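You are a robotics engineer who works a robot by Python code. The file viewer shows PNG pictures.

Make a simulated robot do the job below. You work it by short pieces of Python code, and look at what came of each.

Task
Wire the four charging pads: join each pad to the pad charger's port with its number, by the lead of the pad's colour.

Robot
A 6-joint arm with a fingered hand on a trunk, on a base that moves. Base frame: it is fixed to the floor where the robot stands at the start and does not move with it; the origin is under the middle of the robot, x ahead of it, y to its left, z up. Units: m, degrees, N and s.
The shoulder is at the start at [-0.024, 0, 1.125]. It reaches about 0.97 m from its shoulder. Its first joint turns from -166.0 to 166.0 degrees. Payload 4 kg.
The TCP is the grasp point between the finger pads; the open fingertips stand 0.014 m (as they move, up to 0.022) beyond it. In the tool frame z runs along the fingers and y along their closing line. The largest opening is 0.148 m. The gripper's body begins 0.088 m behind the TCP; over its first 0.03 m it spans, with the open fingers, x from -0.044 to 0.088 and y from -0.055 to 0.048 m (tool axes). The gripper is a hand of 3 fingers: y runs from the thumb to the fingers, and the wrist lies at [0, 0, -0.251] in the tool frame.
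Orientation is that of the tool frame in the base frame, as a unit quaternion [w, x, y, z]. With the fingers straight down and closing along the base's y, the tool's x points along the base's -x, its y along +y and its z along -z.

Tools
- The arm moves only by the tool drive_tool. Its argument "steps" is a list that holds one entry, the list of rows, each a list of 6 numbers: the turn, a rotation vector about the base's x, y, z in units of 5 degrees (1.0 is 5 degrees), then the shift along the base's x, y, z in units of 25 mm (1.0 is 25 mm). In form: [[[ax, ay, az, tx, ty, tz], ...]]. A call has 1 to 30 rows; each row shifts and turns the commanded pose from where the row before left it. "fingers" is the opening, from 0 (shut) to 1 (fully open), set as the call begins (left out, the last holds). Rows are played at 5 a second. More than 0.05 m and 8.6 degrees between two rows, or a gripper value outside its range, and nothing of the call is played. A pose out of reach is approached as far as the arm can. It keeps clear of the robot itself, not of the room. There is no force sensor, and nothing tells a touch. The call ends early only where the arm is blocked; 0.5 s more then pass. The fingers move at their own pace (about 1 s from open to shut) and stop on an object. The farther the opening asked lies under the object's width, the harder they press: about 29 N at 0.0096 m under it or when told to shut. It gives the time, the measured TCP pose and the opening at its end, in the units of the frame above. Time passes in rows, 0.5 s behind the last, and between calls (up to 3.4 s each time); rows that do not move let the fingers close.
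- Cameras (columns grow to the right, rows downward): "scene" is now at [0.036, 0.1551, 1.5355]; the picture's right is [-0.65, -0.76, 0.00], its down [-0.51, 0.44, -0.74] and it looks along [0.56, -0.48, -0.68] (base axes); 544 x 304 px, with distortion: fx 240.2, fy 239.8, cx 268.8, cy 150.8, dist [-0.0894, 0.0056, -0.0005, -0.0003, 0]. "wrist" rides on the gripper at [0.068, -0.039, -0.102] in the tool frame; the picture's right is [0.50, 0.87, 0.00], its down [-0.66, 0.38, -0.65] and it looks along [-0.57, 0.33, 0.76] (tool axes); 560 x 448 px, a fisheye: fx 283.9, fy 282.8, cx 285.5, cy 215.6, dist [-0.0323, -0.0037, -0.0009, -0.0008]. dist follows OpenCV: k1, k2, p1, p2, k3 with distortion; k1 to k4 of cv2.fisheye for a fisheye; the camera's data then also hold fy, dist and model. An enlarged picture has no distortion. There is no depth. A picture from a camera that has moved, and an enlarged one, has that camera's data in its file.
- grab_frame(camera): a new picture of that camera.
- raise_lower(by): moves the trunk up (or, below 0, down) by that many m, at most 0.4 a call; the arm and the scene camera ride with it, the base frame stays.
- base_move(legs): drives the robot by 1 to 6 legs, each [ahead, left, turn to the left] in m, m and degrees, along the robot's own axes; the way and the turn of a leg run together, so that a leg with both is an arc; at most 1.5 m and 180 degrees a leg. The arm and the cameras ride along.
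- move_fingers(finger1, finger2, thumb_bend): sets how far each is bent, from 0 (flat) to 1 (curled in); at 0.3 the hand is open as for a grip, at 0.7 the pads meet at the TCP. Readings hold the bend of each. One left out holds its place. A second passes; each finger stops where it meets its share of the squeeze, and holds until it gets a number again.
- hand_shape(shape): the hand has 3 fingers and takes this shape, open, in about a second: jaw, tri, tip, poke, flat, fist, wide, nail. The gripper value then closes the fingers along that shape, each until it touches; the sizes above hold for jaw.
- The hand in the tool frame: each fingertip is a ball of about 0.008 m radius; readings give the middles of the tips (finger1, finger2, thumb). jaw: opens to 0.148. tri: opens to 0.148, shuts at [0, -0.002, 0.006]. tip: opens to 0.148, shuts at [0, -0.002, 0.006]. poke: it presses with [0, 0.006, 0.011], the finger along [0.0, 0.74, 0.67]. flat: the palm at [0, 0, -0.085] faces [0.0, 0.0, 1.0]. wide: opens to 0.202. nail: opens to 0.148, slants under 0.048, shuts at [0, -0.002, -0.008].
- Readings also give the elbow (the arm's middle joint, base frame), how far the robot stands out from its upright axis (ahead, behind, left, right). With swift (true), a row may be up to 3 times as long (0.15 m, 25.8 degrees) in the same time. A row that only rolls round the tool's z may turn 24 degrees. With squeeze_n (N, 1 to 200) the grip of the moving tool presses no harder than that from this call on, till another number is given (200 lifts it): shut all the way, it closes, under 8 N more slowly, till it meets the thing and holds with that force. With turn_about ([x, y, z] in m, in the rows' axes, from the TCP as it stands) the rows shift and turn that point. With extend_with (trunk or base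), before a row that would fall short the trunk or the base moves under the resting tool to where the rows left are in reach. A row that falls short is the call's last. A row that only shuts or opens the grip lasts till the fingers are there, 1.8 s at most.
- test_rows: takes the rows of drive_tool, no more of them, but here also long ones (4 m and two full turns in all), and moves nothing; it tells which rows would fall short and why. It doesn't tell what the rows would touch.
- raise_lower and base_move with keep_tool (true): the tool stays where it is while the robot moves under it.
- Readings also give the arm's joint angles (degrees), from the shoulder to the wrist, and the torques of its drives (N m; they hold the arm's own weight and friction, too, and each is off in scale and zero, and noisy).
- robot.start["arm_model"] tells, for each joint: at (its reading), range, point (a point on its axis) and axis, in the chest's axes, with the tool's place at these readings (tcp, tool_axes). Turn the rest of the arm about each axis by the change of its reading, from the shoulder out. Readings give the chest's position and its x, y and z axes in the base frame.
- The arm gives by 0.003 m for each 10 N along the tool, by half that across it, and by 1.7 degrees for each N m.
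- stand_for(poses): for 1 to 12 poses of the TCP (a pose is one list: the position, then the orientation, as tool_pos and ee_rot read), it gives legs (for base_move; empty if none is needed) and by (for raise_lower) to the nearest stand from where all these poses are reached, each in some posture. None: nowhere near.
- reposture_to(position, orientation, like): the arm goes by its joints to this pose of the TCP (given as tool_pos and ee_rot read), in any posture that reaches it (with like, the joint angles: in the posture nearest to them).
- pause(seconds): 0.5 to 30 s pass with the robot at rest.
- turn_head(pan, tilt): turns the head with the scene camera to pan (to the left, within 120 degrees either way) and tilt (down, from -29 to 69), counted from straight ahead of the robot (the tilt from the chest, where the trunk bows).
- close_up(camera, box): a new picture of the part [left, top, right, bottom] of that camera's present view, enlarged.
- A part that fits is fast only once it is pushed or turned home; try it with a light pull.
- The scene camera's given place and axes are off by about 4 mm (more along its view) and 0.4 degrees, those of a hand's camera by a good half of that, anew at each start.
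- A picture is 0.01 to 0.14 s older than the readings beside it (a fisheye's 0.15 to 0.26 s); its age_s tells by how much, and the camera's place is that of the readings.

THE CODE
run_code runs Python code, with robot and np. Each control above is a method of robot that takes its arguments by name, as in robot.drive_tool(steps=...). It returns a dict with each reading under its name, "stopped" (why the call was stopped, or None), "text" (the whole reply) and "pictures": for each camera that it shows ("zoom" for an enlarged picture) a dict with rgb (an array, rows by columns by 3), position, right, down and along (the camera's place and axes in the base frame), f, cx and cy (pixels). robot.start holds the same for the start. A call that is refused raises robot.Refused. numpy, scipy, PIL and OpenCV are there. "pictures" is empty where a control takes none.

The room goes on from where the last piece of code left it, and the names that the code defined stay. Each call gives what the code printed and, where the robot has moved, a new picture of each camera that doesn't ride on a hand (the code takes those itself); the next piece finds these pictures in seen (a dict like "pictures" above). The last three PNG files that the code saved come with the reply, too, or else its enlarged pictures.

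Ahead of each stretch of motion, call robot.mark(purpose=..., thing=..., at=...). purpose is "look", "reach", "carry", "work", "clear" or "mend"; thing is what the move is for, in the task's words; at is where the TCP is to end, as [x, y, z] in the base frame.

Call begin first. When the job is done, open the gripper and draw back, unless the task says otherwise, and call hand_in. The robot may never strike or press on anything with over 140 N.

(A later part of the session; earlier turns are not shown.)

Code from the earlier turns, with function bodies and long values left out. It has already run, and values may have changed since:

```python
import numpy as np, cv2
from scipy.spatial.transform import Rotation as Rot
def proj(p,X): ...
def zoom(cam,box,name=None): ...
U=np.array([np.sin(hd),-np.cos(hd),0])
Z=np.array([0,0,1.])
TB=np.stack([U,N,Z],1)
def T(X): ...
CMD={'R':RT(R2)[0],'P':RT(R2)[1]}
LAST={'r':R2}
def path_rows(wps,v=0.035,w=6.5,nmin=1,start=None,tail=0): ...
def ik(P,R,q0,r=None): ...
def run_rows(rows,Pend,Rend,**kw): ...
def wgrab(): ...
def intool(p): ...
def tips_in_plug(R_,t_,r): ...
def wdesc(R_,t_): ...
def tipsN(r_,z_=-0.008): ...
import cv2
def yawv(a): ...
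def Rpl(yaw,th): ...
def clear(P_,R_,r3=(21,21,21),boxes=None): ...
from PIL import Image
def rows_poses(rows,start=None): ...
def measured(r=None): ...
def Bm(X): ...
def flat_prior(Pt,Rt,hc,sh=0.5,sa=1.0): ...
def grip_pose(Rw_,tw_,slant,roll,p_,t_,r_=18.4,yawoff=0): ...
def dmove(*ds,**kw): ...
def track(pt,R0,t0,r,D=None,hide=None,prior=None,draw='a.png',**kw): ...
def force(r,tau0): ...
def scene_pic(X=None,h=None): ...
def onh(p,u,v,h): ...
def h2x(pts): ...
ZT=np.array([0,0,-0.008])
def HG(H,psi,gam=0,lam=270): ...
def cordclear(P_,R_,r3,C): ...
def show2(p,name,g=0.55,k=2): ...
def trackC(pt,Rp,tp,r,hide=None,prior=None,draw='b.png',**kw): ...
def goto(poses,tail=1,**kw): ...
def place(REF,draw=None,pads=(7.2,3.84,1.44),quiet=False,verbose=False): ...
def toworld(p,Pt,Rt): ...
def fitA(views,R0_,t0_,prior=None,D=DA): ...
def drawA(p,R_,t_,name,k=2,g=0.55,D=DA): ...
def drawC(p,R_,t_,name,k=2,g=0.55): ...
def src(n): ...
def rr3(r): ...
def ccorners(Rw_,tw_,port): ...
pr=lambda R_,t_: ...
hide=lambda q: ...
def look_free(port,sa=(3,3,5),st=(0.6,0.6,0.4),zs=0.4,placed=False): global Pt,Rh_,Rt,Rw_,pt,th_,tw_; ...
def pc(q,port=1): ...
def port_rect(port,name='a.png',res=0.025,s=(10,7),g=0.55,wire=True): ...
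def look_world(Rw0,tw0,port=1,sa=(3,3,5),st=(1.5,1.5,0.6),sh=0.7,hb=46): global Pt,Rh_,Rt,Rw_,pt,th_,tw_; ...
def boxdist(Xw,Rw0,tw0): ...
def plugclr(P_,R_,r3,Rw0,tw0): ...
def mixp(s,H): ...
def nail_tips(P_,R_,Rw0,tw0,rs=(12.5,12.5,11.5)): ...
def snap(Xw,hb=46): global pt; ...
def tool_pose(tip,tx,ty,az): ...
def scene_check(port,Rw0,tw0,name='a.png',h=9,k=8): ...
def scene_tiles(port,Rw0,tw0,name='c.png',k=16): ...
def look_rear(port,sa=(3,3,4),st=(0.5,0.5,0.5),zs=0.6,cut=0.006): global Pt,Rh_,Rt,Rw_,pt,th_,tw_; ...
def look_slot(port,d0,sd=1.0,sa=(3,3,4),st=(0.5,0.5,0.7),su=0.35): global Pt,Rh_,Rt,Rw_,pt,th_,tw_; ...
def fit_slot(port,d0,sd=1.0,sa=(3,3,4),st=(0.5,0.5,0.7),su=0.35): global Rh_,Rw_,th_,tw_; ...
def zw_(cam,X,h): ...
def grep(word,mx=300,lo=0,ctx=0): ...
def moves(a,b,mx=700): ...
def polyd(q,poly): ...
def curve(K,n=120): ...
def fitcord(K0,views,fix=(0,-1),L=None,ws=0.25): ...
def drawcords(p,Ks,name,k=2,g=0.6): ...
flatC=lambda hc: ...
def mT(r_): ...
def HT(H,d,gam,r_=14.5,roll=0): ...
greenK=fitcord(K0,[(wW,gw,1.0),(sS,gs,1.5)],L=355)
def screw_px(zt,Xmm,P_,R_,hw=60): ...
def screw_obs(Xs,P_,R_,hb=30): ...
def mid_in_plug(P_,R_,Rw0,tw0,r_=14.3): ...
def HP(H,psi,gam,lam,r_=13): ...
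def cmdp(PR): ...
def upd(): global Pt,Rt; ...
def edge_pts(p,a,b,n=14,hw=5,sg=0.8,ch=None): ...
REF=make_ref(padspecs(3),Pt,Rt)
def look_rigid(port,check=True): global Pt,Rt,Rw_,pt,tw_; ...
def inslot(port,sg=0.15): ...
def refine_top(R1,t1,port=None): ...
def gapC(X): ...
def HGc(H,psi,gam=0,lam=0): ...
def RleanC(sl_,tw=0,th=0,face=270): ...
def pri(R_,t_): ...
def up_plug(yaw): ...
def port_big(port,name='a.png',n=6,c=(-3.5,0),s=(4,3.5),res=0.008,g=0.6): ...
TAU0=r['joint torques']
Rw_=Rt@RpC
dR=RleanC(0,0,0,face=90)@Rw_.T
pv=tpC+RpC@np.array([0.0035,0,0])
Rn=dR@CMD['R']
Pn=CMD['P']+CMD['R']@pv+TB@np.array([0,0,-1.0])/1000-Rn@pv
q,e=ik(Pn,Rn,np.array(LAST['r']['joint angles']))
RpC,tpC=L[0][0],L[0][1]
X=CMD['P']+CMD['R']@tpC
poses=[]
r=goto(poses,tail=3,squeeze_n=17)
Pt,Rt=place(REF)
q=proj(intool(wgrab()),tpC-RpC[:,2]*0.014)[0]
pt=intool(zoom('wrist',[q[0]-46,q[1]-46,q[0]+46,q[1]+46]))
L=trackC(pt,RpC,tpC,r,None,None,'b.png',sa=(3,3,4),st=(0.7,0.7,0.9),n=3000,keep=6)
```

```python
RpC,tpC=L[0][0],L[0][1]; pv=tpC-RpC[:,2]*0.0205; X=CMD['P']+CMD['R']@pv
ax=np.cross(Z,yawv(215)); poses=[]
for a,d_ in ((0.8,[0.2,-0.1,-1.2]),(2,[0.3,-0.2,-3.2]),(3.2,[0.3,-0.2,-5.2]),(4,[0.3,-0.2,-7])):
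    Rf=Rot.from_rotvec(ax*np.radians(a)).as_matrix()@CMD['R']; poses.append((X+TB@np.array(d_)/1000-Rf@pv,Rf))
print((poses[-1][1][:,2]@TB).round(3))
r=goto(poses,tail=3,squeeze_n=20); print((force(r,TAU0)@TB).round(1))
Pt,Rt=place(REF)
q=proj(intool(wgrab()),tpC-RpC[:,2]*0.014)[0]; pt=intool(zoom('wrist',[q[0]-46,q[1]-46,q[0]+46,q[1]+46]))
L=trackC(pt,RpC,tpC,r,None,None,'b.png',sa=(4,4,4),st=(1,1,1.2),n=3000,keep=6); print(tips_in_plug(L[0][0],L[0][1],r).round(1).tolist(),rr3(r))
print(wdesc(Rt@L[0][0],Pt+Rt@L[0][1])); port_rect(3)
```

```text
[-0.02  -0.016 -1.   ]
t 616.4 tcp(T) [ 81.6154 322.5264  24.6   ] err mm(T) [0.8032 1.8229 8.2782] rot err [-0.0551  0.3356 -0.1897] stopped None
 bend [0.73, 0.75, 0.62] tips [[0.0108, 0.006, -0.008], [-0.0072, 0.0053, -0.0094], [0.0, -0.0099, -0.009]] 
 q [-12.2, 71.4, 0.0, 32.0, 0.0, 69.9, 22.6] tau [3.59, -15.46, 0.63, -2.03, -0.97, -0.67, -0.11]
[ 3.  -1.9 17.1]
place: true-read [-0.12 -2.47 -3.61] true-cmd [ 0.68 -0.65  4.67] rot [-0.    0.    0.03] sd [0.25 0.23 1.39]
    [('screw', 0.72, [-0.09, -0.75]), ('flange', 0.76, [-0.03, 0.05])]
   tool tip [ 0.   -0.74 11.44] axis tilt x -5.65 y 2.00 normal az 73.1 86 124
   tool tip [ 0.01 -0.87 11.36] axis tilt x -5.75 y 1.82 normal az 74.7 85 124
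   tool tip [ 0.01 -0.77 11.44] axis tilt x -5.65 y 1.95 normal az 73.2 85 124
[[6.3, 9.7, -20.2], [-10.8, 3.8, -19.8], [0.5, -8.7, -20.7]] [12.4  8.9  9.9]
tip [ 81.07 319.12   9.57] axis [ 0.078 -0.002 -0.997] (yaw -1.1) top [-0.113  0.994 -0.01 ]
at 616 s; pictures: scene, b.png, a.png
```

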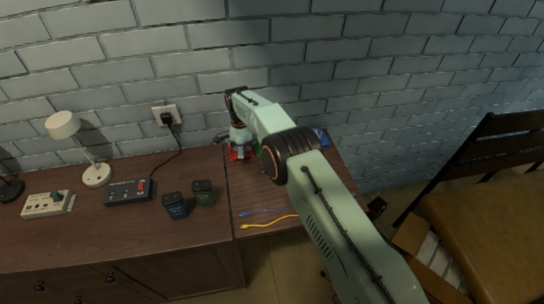

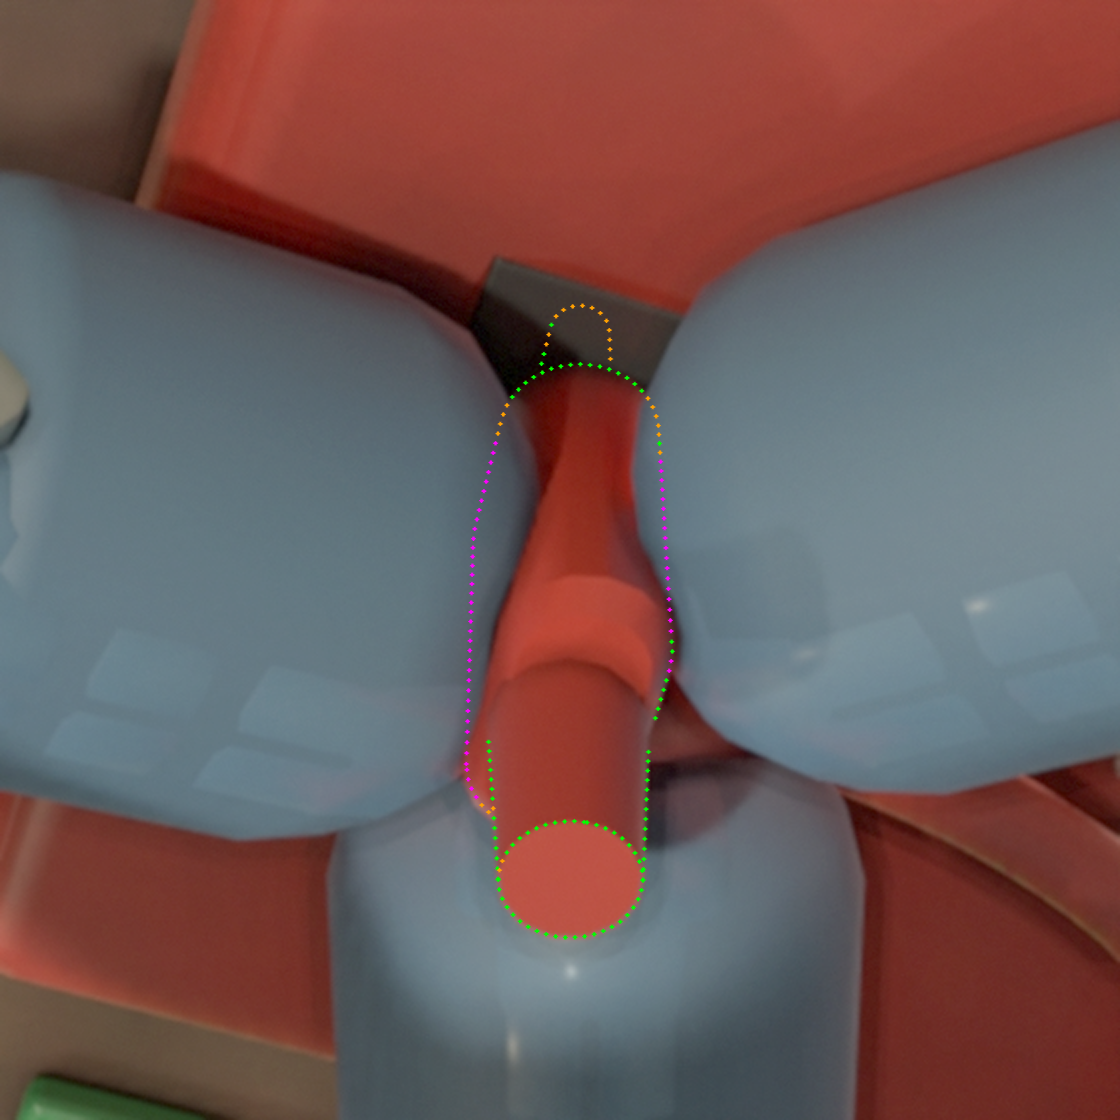

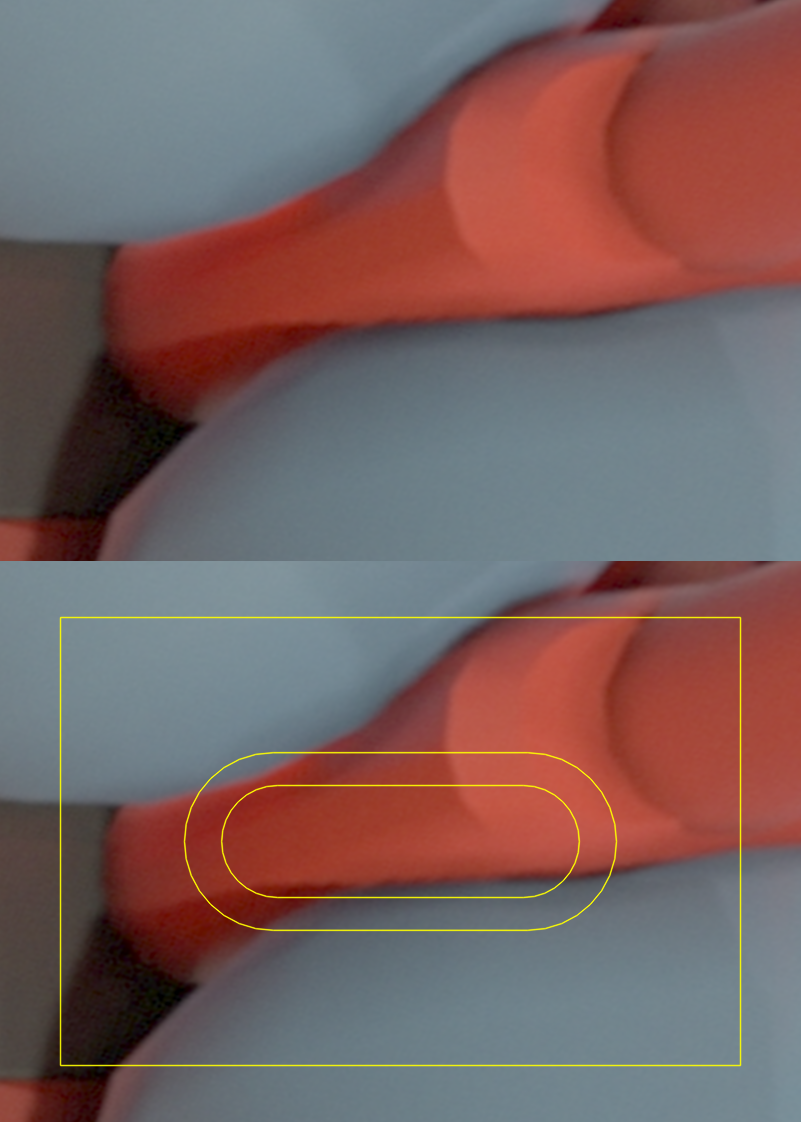

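```python
H0=T(CMD['P']+CMD['R']@ZT)*1000
wps_=[HG(H0+[0,-1,8.3+6],128,1,270),HG(H0+[0,-6,8.3+36],112,3,270)]
q=np.array(LAST['r']['joint angles'])
for P_,R_ in wps_:
    q,e=ik(P_,R_,q); print(q.round(0),e)
robot.mark(purpose='clear',thing="red lead's small plug, home in pad 3",at=[float(x) for x in wps_[-1][0]])
r=dmove([0,0,4.0],[0,0,4.3])
rows=[[0.]*6]+path_rows(wps_,v=0.012,w=7,tail=2)
r=run_rows(rows,*wps_[-1],fingers=0.25,squeeze_n=200)
w=wgrab(); show2(w,'b.png',0.7,2)
z=scene_pic(Bm([150,300,70])[0],50); show2(z,'a.png',0.6,2)
```

```text
[-13.  67.   0.  39.  -2.  65.  35.] 0.0
[-13.  61.   0.  48.  -3.  61.  52.] 0.0
t 617.2 tcp(T) [ 81.8359 322.4893  25.1   ] err mm(T) [1.0237 1.7858 0.4782] rot err [-0.1208  0.0886 -0.089 ] stopped None
 bend [0.73, 0.74, 0.62] tips [[0.0108, 0.006, -0.008], [-0.0072, 0.0053, -0.0094], [0.0002, -0.0098, -0.0081]] 
 q [-12.2, 71.0, 0.0, 32.4, -0.1, 70.0, 22.7] tau [3.12, -24.52, 0.62, -5.86, -0.85, 0.05, -0.04]
t 620.1 tcp(T) [ 81.1781 316.4323  60.1   ] err mm(T) [ 0.2053  1.1812 -0.5301] rot err [-0.0736 -0.2105 -0.0924] stopped None
 bend [0.64, 0.64, 0.53] tips [[0.0229, 0.0133, -0.0079], [-0.0224, 0.0141, -0.0084], [0.0011, -0.0276, -0.0081]] 
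 q [-13.1, 60.9, 0.0, 47.9, -2.9, 61.1, 52.4] tau [0.92, -26.58, 0.06, -6.87, -0.04, -0.34, -0.1]
at 620 s; pictures: scene, b.png, a.png
```

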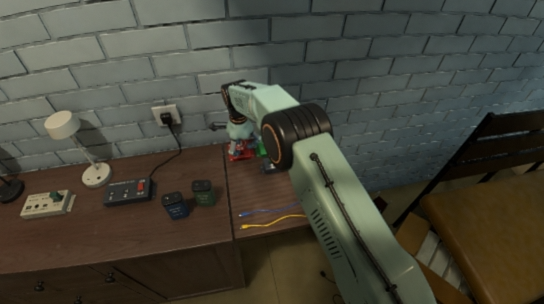

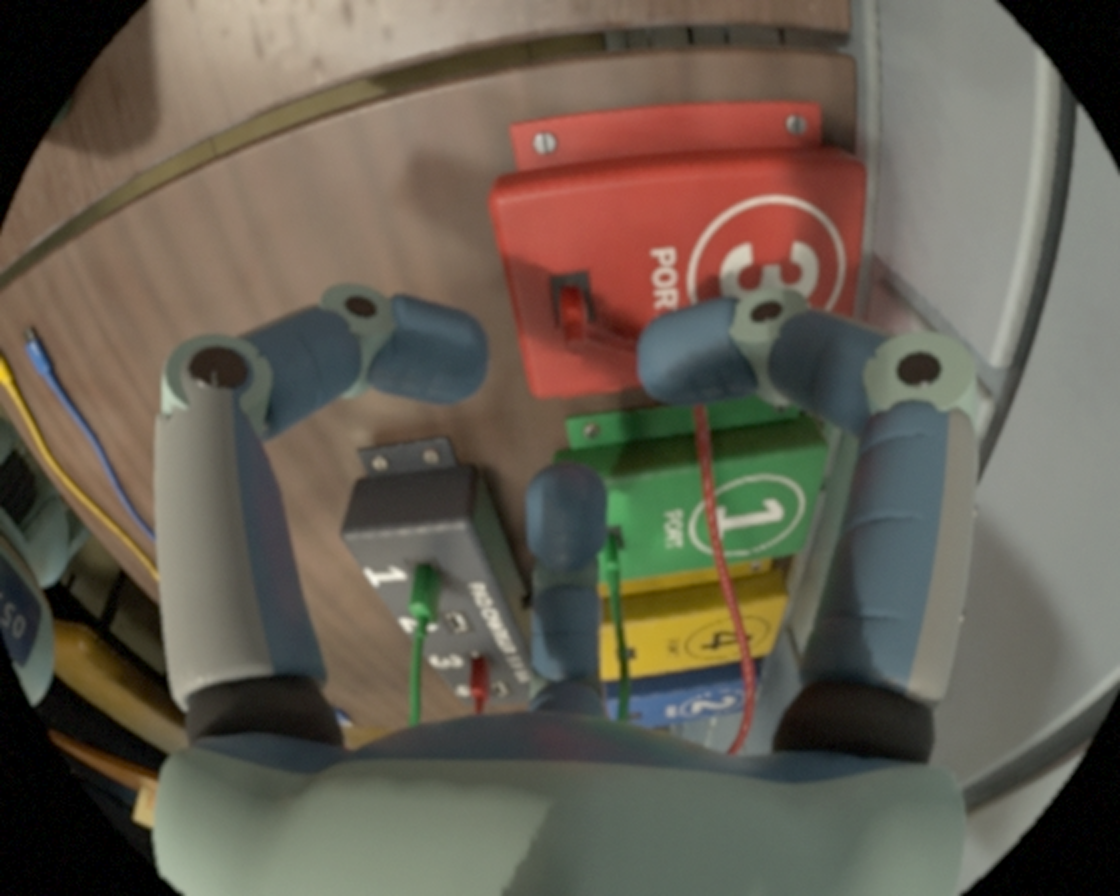

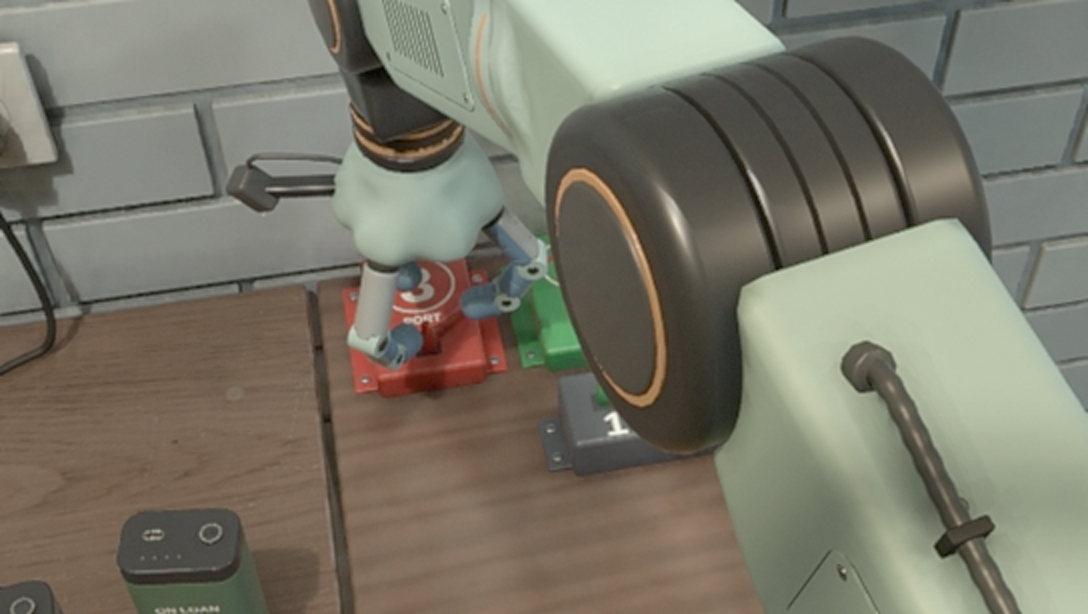

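```python
Pt,Rt=place(REF)
wf=toworld(intool(wgrab()),Pt,Rt); tiles=[]
for X,h in (([79.15,318.5,35],16),([185.6,318.7,35],12),([179.5,246.3,45],14),([259.5,246.3,45],11)):
    q=proj(wf,Bm(X)[0])[0]; z=zoom('wrist',[q[0]-h,q[1]-h,q[0]+h,q[1]+h]); tiles.append(cv2.resize((255*(z['rgb']/255.)**0.6).astype(np.uint8),(500,500),interpolation=cv2.INTER_CUBIC))
Image.fromarray(np.vstack([np.hstack(tiles[:2]),np.hstack(tiles[2:])])).save('a.png')
Rp_,tp_=Rt.T@RleanC(0,0,0,face=90),Rt.T@(Bm([79.15,318.5,15.3])[0]-Pt)
q=proj(intool(wgrab()),tp_-Rp_[:,2]*0.02)[0]; pt=intool(zoom('wrist',[q[0]-46,q[1]-46,q[0]+46,q[1]+46])); drawC(pt,Rp_,tp_,'b.png');
```

```text
place: true-read [ 0.52 -1.27  1.17] true-cmd [ 0.72 -0.09  0.64] rot [ 0.02  0.01 -0.01] sd [0.29 0.27 1.34]
    [('screw', 0.71, [-0.05, -0.04]), ('flange', 0.68, [-0.1, 0.77])]
at 620 s; pictures: a.png, b.png
```

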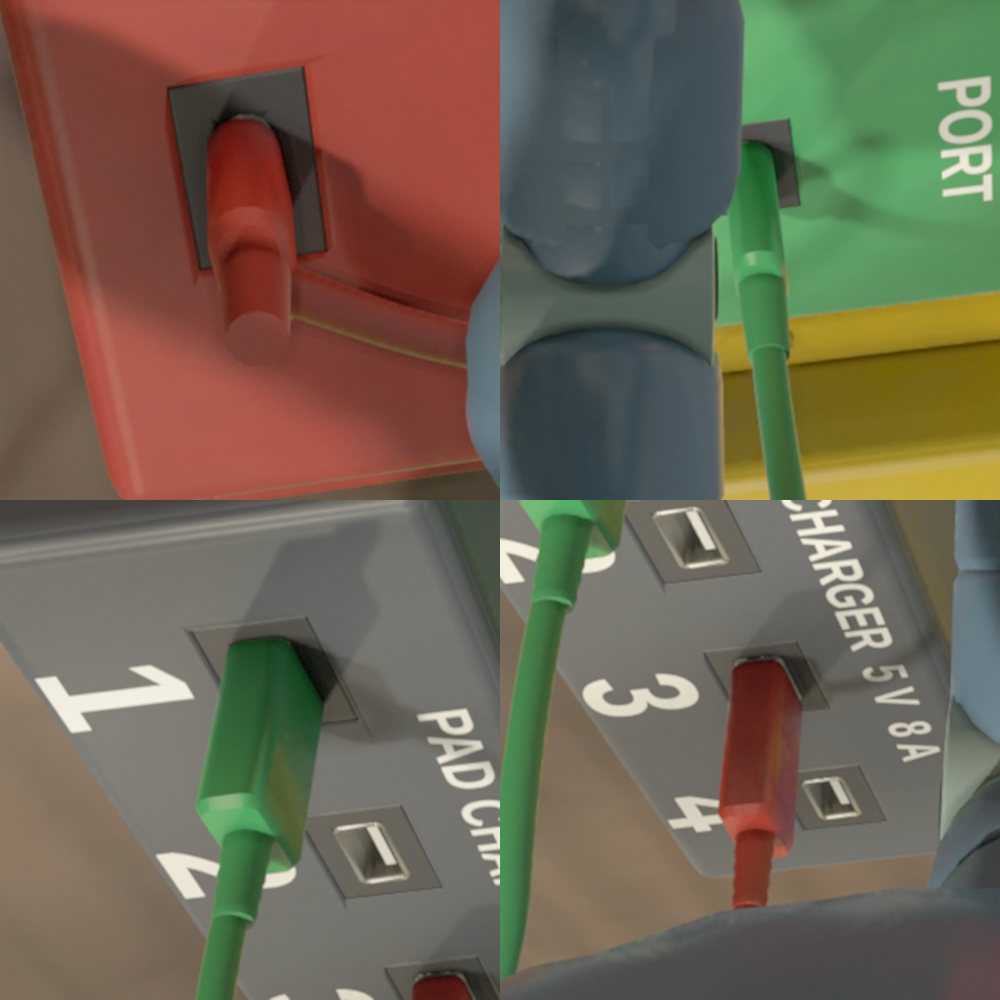

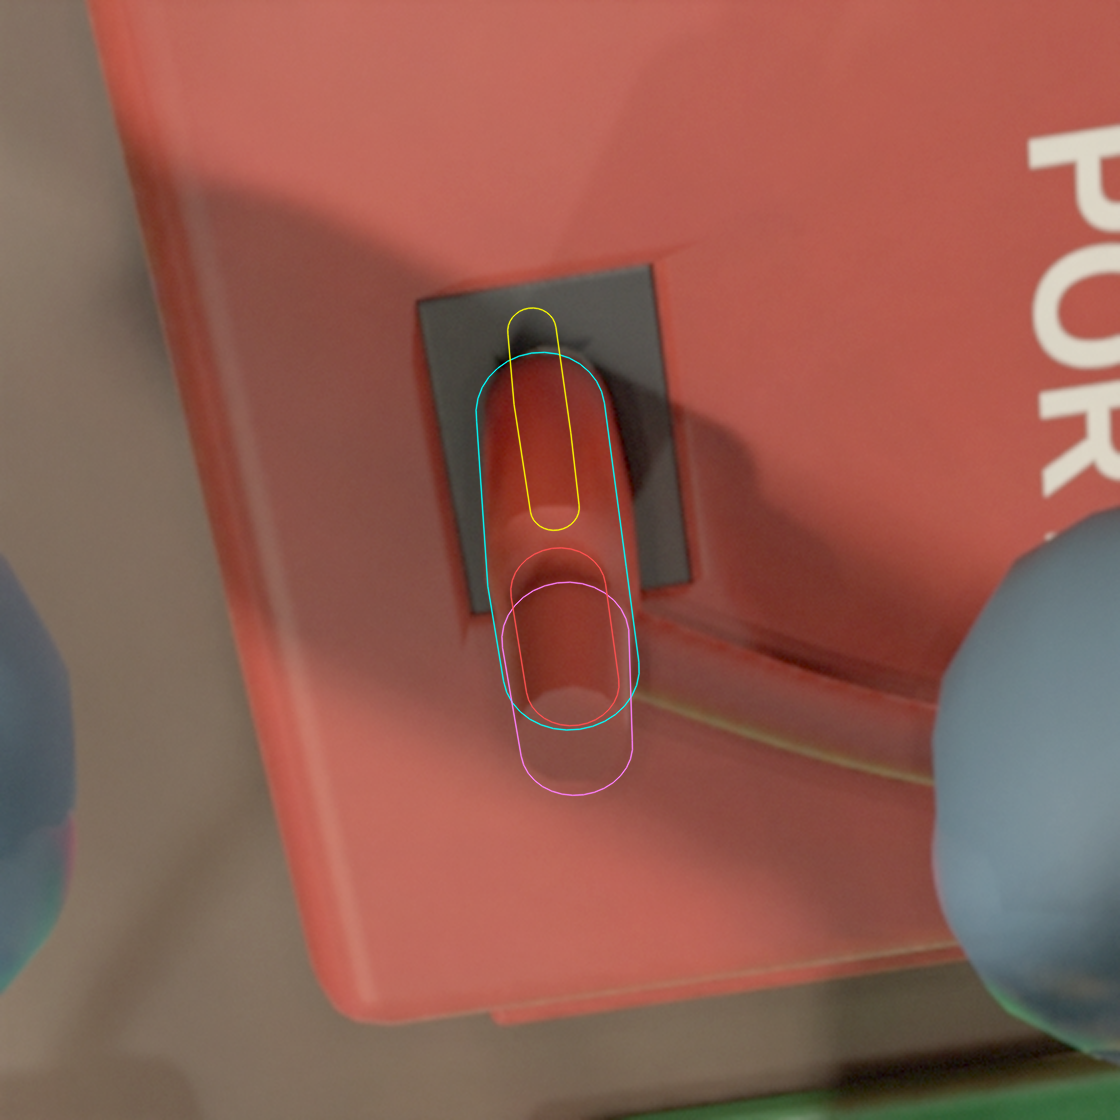

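```python
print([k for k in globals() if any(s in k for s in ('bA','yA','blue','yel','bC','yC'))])
for nm in ('bA','yA','bC','yC'):
    if 'R'+nm in globals() and 't'+nm in globals(): print(nm,wdesc(globals()['R'+nm],globals()['t'+nm]))
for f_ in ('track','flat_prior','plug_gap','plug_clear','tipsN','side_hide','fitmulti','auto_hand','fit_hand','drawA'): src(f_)
z=scene_pic(Bm([240,80,0])[0],85); show2(z,'a.png',0.6,2)
```

```text
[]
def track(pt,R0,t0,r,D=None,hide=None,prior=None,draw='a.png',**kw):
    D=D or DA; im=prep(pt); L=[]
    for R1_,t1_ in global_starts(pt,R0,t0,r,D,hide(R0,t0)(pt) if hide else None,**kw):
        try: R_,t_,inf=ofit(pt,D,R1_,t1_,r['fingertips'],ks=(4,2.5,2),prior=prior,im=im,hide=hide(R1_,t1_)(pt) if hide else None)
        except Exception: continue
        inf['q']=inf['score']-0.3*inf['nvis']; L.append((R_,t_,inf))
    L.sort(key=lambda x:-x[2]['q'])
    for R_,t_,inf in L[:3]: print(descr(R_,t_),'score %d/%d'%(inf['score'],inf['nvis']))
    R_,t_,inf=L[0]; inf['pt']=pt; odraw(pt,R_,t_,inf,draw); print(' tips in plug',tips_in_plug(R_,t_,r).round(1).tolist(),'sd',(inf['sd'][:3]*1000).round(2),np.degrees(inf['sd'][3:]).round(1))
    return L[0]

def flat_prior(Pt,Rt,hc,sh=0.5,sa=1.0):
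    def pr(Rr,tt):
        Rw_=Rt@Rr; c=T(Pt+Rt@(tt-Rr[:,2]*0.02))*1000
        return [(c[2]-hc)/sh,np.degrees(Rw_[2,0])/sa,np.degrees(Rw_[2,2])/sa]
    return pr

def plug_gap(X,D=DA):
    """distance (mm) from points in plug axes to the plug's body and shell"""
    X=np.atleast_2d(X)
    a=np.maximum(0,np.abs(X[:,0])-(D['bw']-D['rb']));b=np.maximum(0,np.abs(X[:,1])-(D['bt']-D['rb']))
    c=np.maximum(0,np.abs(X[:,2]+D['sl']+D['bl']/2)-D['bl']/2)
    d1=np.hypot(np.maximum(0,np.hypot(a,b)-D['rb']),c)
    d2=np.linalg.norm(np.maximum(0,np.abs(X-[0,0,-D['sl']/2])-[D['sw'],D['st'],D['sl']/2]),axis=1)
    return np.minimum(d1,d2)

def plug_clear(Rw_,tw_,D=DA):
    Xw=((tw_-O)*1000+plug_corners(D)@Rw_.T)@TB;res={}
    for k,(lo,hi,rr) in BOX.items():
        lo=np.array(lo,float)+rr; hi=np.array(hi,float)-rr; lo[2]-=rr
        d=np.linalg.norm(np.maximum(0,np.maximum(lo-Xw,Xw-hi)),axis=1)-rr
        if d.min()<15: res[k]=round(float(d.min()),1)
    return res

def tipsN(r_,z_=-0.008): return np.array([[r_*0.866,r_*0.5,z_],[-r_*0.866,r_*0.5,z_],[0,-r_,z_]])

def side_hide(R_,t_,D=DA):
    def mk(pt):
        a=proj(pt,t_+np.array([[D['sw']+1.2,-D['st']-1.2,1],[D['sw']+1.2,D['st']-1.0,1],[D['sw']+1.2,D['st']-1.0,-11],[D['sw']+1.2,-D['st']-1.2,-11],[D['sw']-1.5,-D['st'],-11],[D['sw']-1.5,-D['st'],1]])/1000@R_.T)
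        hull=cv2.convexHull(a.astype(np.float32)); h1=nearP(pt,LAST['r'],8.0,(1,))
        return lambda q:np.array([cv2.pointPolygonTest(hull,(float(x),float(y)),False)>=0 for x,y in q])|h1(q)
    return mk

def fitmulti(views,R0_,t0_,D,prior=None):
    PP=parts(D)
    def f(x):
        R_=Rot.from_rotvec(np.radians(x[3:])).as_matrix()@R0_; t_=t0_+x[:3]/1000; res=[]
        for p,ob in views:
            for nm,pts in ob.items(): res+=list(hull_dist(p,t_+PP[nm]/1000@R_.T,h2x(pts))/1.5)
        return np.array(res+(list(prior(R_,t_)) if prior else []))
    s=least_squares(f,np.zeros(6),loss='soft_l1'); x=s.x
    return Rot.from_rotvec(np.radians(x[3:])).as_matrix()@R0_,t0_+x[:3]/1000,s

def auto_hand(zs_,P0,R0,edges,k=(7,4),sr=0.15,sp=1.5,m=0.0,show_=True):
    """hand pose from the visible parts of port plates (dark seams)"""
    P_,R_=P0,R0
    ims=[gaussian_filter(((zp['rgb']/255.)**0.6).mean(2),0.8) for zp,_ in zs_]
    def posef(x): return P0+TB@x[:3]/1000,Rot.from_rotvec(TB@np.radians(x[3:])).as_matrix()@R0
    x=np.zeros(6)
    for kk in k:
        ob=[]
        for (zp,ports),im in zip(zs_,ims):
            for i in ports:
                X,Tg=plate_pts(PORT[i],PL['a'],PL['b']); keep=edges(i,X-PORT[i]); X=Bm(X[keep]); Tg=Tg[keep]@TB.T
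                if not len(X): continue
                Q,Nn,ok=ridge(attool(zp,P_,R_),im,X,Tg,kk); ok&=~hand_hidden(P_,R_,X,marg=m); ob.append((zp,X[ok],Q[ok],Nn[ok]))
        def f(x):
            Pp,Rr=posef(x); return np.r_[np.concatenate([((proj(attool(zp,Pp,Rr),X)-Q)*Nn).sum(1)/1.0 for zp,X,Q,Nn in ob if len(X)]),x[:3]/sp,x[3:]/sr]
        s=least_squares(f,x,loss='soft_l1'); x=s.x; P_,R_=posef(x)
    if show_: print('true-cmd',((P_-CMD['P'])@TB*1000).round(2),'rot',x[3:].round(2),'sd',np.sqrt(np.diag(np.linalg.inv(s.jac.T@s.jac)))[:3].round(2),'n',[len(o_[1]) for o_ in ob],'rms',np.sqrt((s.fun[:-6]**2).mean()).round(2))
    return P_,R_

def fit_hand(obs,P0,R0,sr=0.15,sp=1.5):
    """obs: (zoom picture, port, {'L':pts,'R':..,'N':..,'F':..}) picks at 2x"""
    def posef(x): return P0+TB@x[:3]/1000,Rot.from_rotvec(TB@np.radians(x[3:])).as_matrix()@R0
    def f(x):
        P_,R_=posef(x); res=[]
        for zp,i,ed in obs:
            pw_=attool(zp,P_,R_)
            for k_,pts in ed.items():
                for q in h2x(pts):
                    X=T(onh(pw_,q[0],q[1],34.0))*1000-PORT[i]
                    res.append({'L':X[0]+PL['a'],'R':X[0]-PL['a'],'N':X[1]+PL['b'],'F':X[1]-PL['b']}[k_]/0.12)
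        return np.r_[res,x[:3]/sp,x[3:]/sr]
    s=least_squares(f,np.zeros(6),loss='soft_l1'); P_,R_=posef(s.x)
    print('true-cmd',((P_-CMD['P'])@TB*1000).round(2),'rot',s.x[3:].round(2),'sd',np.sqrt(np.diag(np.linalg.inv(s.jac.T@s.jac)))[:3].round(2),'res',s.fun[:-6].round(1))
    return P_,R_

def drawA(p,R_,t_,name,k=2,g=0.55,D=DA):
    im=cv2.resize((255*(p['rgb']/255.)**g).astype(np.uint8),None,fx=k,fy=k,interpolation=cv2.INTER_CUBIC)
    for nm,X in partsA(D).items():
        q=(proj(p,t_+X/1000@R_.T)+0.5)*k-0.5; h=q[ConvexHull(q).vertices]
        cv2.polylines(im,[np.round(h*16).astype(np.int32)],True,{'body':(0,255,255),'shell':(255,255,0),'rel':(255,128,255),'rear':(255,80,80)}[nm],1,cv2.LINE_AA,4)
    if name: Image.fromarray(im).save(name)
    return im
at 620 s; pictures: a.png
```

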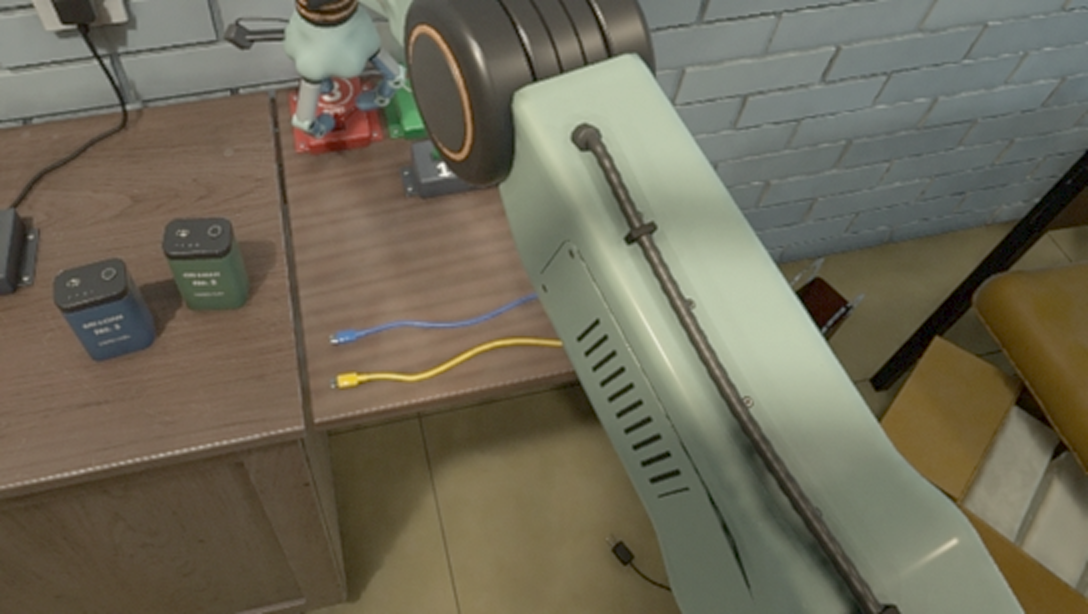

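```python
z=scene_pic(Bm([55,55,0])[0],14); show2(z,'a.png',0.6,2)
RbA=Rpl(0,0); tbA=Bm([437.5,76.5,3.93])[0]
Pg,Rg=grip_pose(RbA,tbA,70,0,-27,5.6,16.4); print((T(Pg+Rg@ZT)*1000).round(1),(Rg[:,2]@TB).round(2),clear(Pg,Rg,(20,20,20)),clear(Pg,Rg,(14,16.4,16.4)))
hv=(Pg+Z*0.03-U*0.004,Rg)
wps=[HG([84,270,88],105,3,270),HG([120,150,88],80,3,220),HG([260,92,75],35,10,180),hv]
rows=path_rows(wps,v=0.03,w=7,tail=3); print(len(rows)); q=np.array(LAST['r']['joint angles'])
for P_,R_ in rows_poses(rows)[:-3]:
    q,e=ik(P_,R_,q); print((T(P_+R_@ZT)*1000).round(0),clear(P_,R_,(25,)*3),cordclear(P_,R_,(25,)*3,curve(greenK)),q.round(0),round(e,4))
```

```text
[418.2  76.5  12.3] [ 0.34 -0.   -0.94] {'table': 0.3} {'table': 0.9}
23
[ 82. 304.  73.] {'table': 63.5} (31.3, 31) [-13.  58.   0.  53.  -3.  58.  54.] 0.0
[ 84. 281.  82.] {'table': 72.6} (34.4, 31) [-14.  53.   0.  63.  -3.  54.  58.] 0.0
[ 89. 255.  88.] {'table': 78.0} (22.9, 31) [-14.  48.   0.  72.  -4.  50.  64.] 0.0
[ 97. 227.  88.] {'table': 78.4} (28.7, 31) [-14.  44.   0.  80.  -5.  46.  70.] 0.0
[105. 200.  88.] {'table': 78.3} (46.3, 35) [-14.  40.   0.  87.  -6.  43.  77.] 0.0
[113. 173.  88.] {'table': 78.2} (53.5, 17) [-14.  37.   0.  94.  -6.  40.  84.] 0.0
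[125. 152.  87.] {'table': 77.4} (37.9, 12) [-14.  35.   0.  99.  -8.  37.  91.] 0.0
[144. 140.  86.] {'table': 75.5} (24.7, 12) [-12.  34.   0. 102. -10.  36.  97.] 0.0
[164. 132.  84.] {'table': 73.1} (26.6, 12) [-11.  33.   0. 105. -12.  34. 104.] 0.0
[185. 123.  82.] {'table': 70.8} (29.5, 62) [ -9.  32.   0. 107. -14.  33. 111.] 0.0
[205. 115.  80.] {'table': 68.5} (12.7, 62) [ -7.  31.   0. 109. -16.  33. 118.] 0.0
[226. 106.  78.] {'table': 66.2} (17.9, 62) [ -6.  31.   0. 111. -17.  32. 124.] 0.0
[246.  98.  76.] {'table': 63.9} (31.5, 61) [ -4.  30.   0. 112. -19.  31. 130.] 0.0
[270.  92.  73.] {'table': 60.1} (55.5, 61) [ -1.  30.   0. 114. -22.  30. 137.] 0.0
[296.  88.  67.] {'table': 54.4} (85.0, 61) [  1.  31.   0. 114. -26.  29. 145.] 0.0
[324.  85.  61.] {'table': 48.4} (116.7, 61) [  4.  32.   0. 115. -30.  28. 153.] 0.0
[351.  83.  56.] {'table': 42.5} (146.0, 55) [  6.  33.   0. 115. -35.  27. 161.] 0.0
[379.  80.  50.] {'table': 36.7} (168.3, 56) [  9.  34.   0. 115. -40.  26. 169.] 0.0
[403.  78.  45.] {'table': 31.7} (189.0, 56) [ 11.  35.   0. 114. -43.  26. 176.] 0.0
[414.  77.  42.] {'table': 29.5} (198.9, 56) [ 12.  36.   0. 114. -45.  26. 179.] 0.0
at 620 s; pictures: a.png
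```

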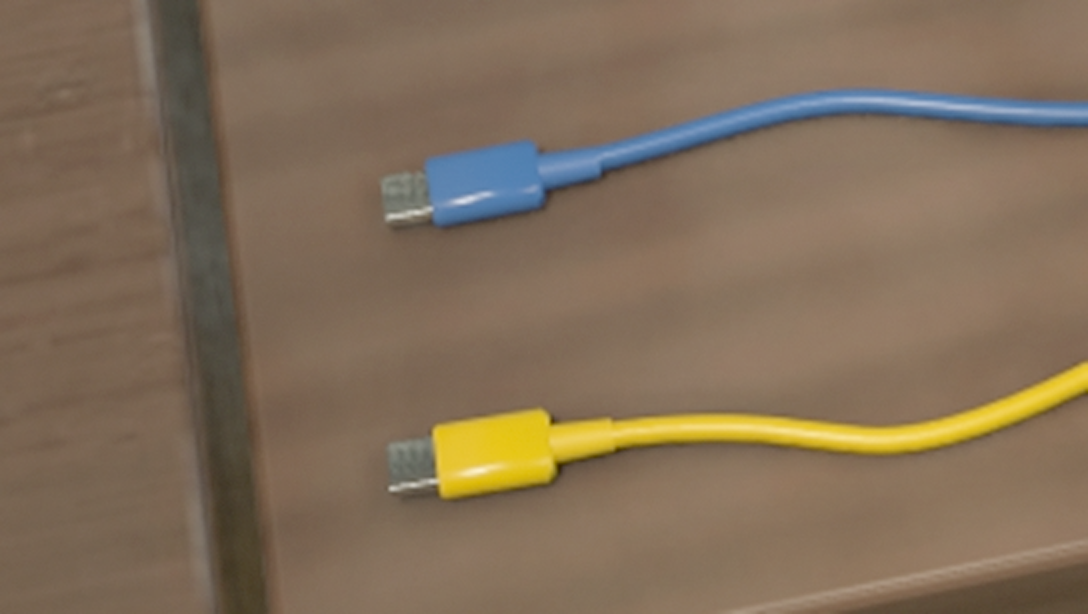

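```python
RZK=Rot.from_rotvec([0,0,np.radians(-120)]).as_matrix(); eF2=np.array([np.cos(np.radians(150)),np.sin(np.radians(150)),0])
def gposeK(Rw_,tw_,slant,roll,p_,t_,r_=16.4,s_=0,yawoff=0):
    """finger 2 on the plug's top, thumb and finger 1 at its sides"""
    _,R_=grip_pose(Rw_,tw_,slant,roll,p_,t_,r_,yawoff); R_=R_@RZK
    return tw_+Rw_@np.array([s_,t_,p_])/1000-R_@(ZT-eF2*r_/2000),R_
def chk(rows,r3=(20,)*3,cords=(),step=1,start=None,off_=np.zeros(3),extra=None):
    q=np.array(LAST['r']['joint angles']); P_,R_=start or (CMD['P'],CMD['R']); bad=0
    for i,row in enumerate(rows):
        if not any(row): continue
        R_=Rot.from_rotvec(np.radians(np.array(row[:3])*5)).as_matrix()@R_; P_=P_+np.array(row[3:])*0.025
        q,e=ik(P_,R_,q); bad+=e>1e-3
        if i%step==0 or i>=len(rows)-4: print((T(P_+off_+R_@ZT)*1000).round(0),clear(P_+off_,R_,r3),[cordclear(P_+off_,R_,r3,curve(K)) for K in cords],q.round(0),extra(P_+off_,R_) if extra else '')
    print('rows',len(rows),'bad',bad)
Pg,Rg=gposeK(RbA,tbA,70,0,-27,5.6); print((((Pg+tipsN(0.0164)@Rg.T)-tbA)@RbA*1000).round(1).tolist())
hv=(Pg+Z*0.024-U*0.003,Rg)
wps=[HG([84,270,88],112,3,270),HG([118,160,85],116,3,220),HG([260,95,68],120,12,180),hv]
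rows=path_rows(wps,v=0.032,w=7,tail=3); chk(rows,(25,)*3,[greenK],2)
```

```text
[[14.2, 5.6, -27.0], [0.0, 14.0, -3.9], [-14.2, 5.6, -27.0]]
[ 82. 303.  74.] {'table': 63.9} [(30.6, 31)] [-13.  58.   0.  54.  -3.  58.  52.] 
[ 91. 249.  87.] {'table': 77.5} [(19.1, 31)] [-14.  47.   0.  73.  -4.  50.  53.] 
[109. 190.  86.] {'table': 76.0} [(31.8, 34)] [-14.  40.   0.  90.  -6.  42.  53.] 
[145. 147.  82.] {'table': 71.6} [(58.3, 17)] [-12.  35.   0. 100. -10.  37.  53.] 
[201. 122.  75.] {'table': 64.4} [(46.0, 15)] [ -8.  33.   0. 107. -16.  34.  53.] 
[257.  98.  68.] {'table': 56.7} [(76.2, 12)] [ -3.  32.   0. 112. -24.  32.  54.] 
[317.  88.  56.] {'table': 44.6} [(113.7, 62)] [  2.  33.   0. 114. -31.  29.  56.] 
[377.  81.  44.] {'table': 31.7} [(145.4, 62)] [  8.  35.   0. 114. -40.  27.  58.] 
[415.  77.  36.] {'table': 23.5} [(172.5, 62)] [ 12.  36.   0. 113. -46.  26.  60.] 
rows 20 bad 0
at 620 s; pictures: none, as the robot has not moved
```

```python
wps=[HG([79,268,88],112,3,270),HG([112,160,85],116,3,220),HG([260,95,68],120,12,180),hv]
rows=path_rows(wps,v=0.032,w=7,tail=3)
robot.mark(purpose='reach',thing='wide plug of the blue lead',at=[float(x) for x in Pg])
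r=run_rows(rows,*hv,fingers=0.17,squeeze_n=200)
Pt,Rt=measured(); w=wgrab(); show2(w,'b.png',0.7,2)
q=proj(intool(w),Rt.T@(Bm([415,62,4])[0]-Pt))[0]; pt=intool(zoom('wrist',[q[0]-70,q[1]-70,q[0]+70,q[1]+70])); drawA(pt,Rt.T@RbA,Rt.T@(tbA-Pt),'a.png')
z=scene_pic(Bm([240,280,60])[0],60); show2(z,'c.png',0.6,2)
```

```text
t 624.1 tcp(T) [418.0697  79.1623  26.7   ] err mm(T) [ 0.128   2.6623 -2.117 ] rot err [-0.1017  0.0152 -0.2579] stopped None
 bend [0.69, 0.69, 0.56] tips [[0.0172, 0.0105, -0.008], [-0.019, 0.0103, -0.0091], [-0.0002, -0.0205, -0.0095]] 
 q [12.0, 37.2, 0.0, 112.7, -45.4, 25.7, 60.0] tau [1.77, -19.09, 0.25, -3.57, -0.23, -0.02, -0.08]
at 624 s; pictures: scene, b.png, a.png, c.png
```

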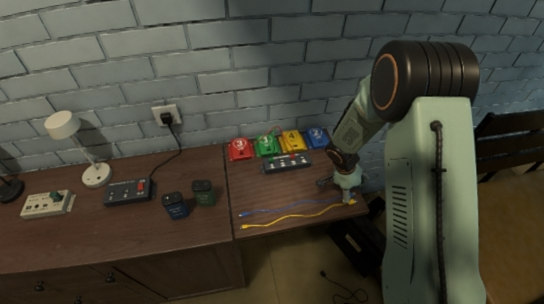

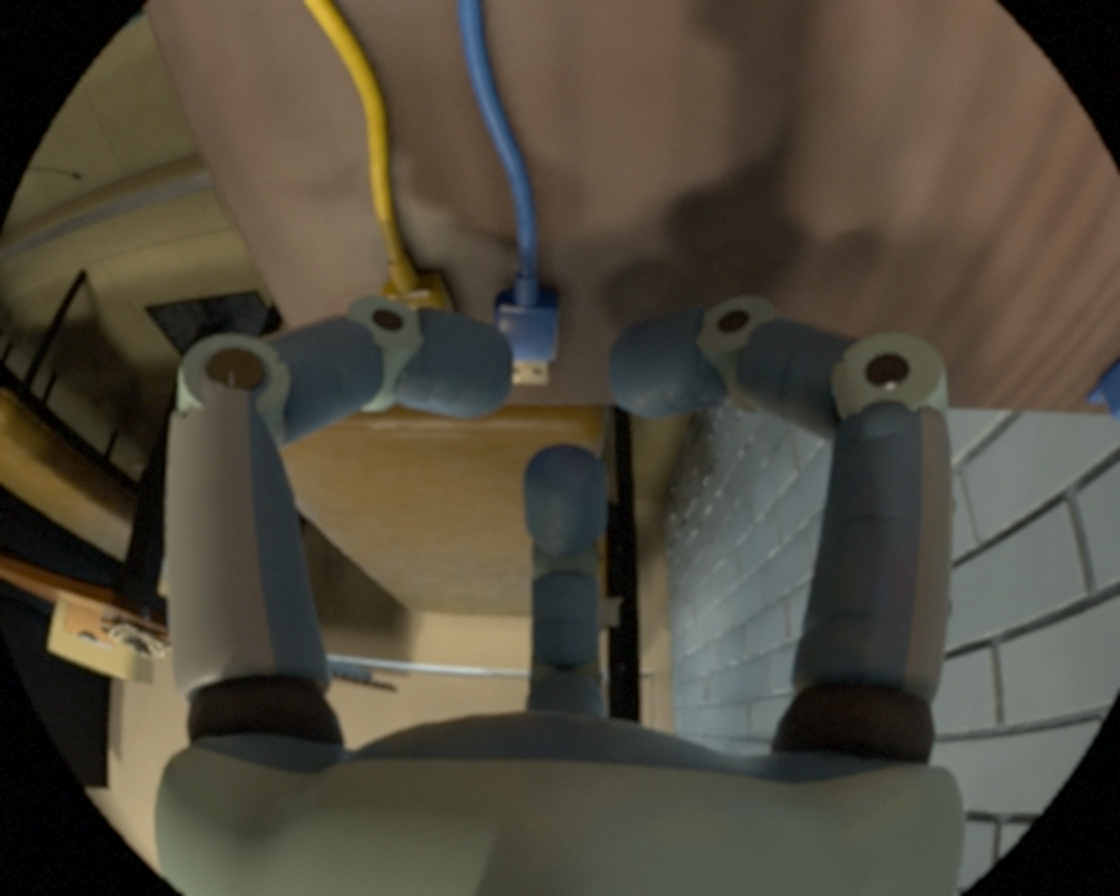

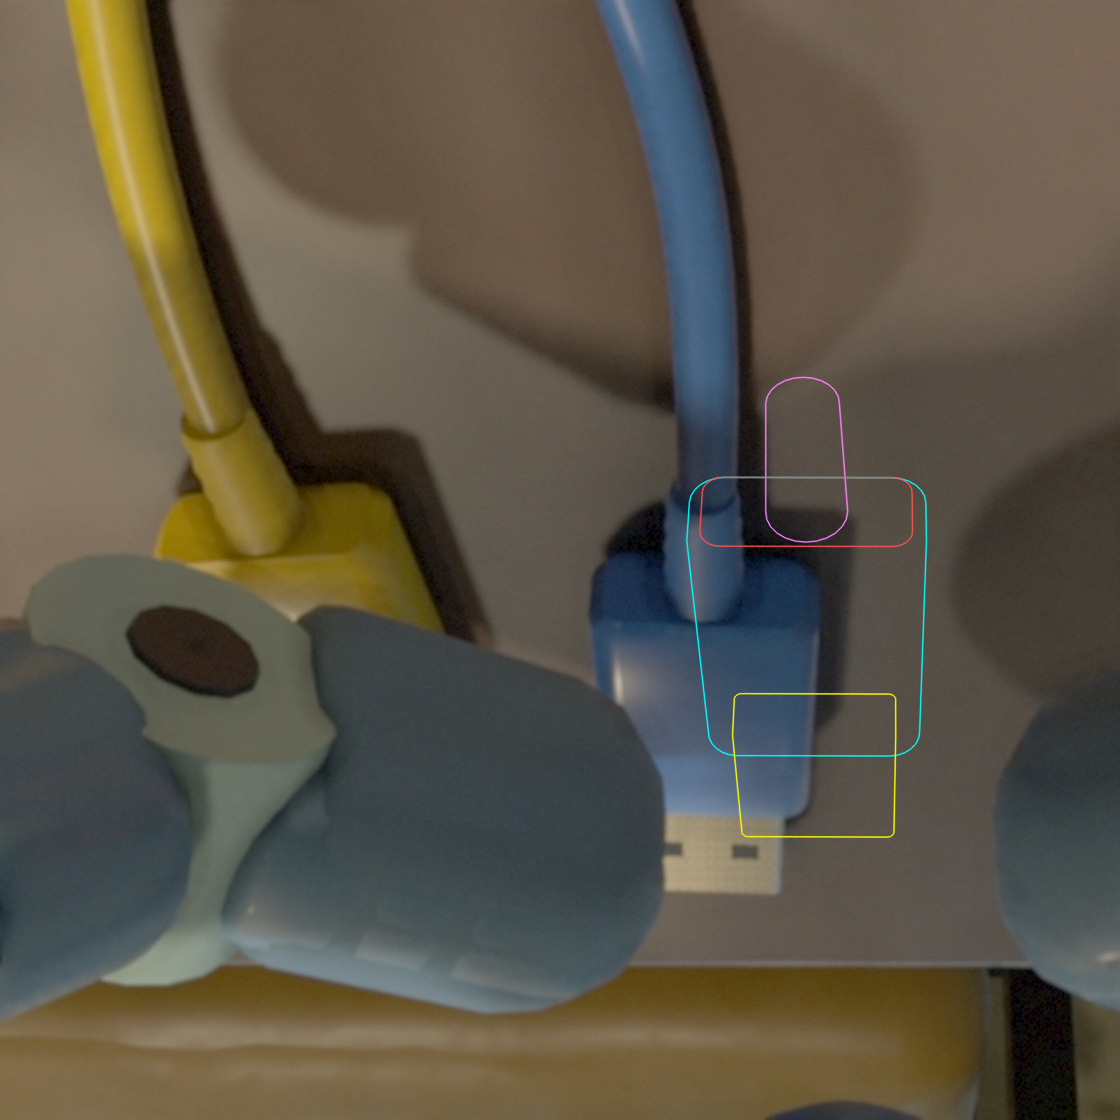

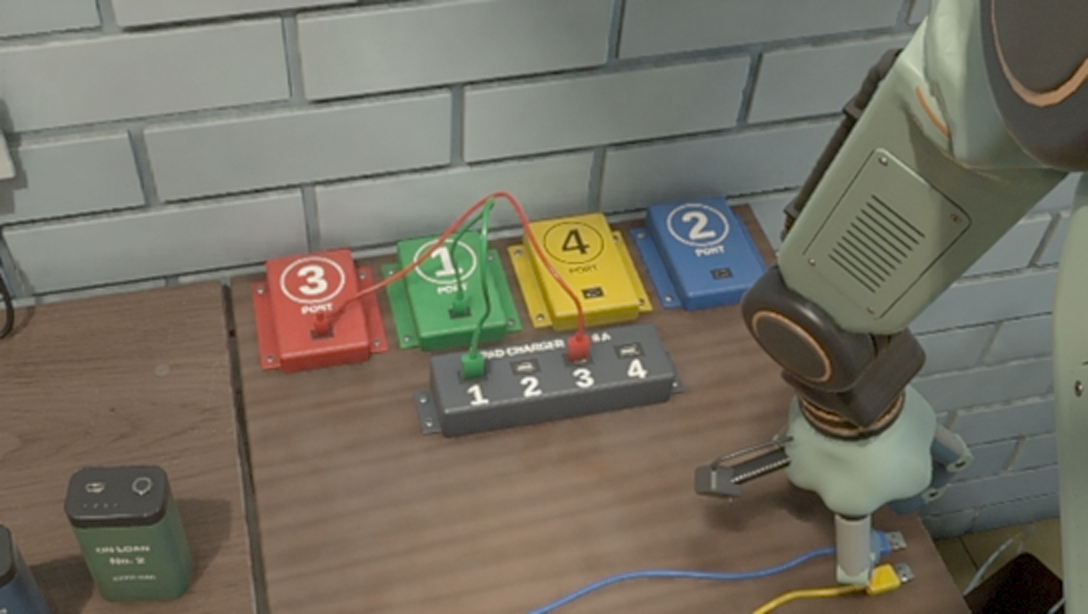

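```python
Pm0,Rt=measured(); Pt=0.5*(Pm0+CMD['P']); off=Pt-CMD['P']
ob={'body':[(590,610),(597,570),(615,555),(800,557),(819,585),(817,680),(810,790),(795,815),(690,815),(595,670)],'shell':[(783,830),(779,885),(770,893),(680,892)],'rel':[(666,520),(664,580),(743,520),(743,580)]}
R0=Rt.T@RbA; t0=Rt.T@(Bm([445,70,3.93])[0]-Pt)
R1,t1,s=fitA([(pt,ob,2.0)],R0,t0,flat_prior(Pt,Rt,3.93,1.5,0.6)); print(wdesc(Rt@R1,Pt+Rt@t1),s.sd.round(2),round(s.cost,1))
oby={'body':[(157,548),(165,515),(185,494),(340,483),(378,488),(392,505),(420,570),(440,622)],'rel':[(183,445),(205,490),(260,425),(295,490),(200,418)]}
oby={'body':oby['body'],'rel':[(184,447),(205,492),(262,428),(293,487)]}
R2,t2,s=fitA([(pt,oby,2.0)],R0,Rt.T@(Bm([445,42,3.93])[0]-Pt),flat_prior(Pt,Rt,T(Pt+Rt@t1)[2]*1000,0.3,0.6)); print(wdesc(Rt@R2,Pt+Rt@t2),s.sd.round(2),round(s.cost,1))
q=proj(intool(wgrab()),t1-R1[:,2]*0.02)[0]; pt0=pt; pt=intool(zoom('wrist',[q[0]-46,q[1]-46,q[0]+46,q[1]+46]))
o=track(pt,R1,t1,LAST['r'],prior=flat_prior(Pt,Rt,3.93,2.0,0.6),sa=(1,2,1),st=(0.8,0.8,0.8),draw='a.png'); print(wdesc(Rt@o[0],Pt+Rt@o[1]))
drawA(pt0,R2,t2,'b.png');
print([(T(onh(toworld(pt0,Pt,Rt),*h2x([p])[0],2))*1000).round(1).tolist() for p in ((215,420),(160,260),(125,130),(105,0))])
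```

```text
tip [444.42  66.03   5.41] axis [ 0.998 -0.065  0.005] (yaw -3.7) top [-0.005  0.002  1.   ] [0.69 0.4  1.12 0.61 0.6  0.49] 2.4
tip [438.01  43.2    5.4 ] axis [0.995 0.096 0.   ] (yaw 5.5) top [-0.    -0.001  1.   ] [0.39 0.4  0.42 0.68 0.57 0.82] 0.5
tip [ 9.18 18.84 30.18] slant -57.73 lean 51.67 roll -27.73 score 65/101
tip [ 9.18 18.83 30.17] slant -57.73 lean 51.67 roll -27.72 score 65/101
tip [ 9.17 18.83 30.17] slant -57.73 lean 51.67 roll -27.73 score 65/101
 tips in plug [[26.9, 27.1, -39.9], [10.5, 38.5, -9.7], [-8.6, 28.3, -38.6]] sd [0.23 0.13 0.35] [0.4 0.3 0.2]
tip [444.58  65.95   5.36] axis [ 0.998 -0.066  0.011] (yaw -3.8) top [-0.011  0.004  1.   ]
[[399.8, 37.8, 2.0], [387.7, 38.1, 2.0], [379.4, 38.8, 2.0], [372.0, 40.3, 2.0]]
at 624 s; pictures: a.png, b.png
```

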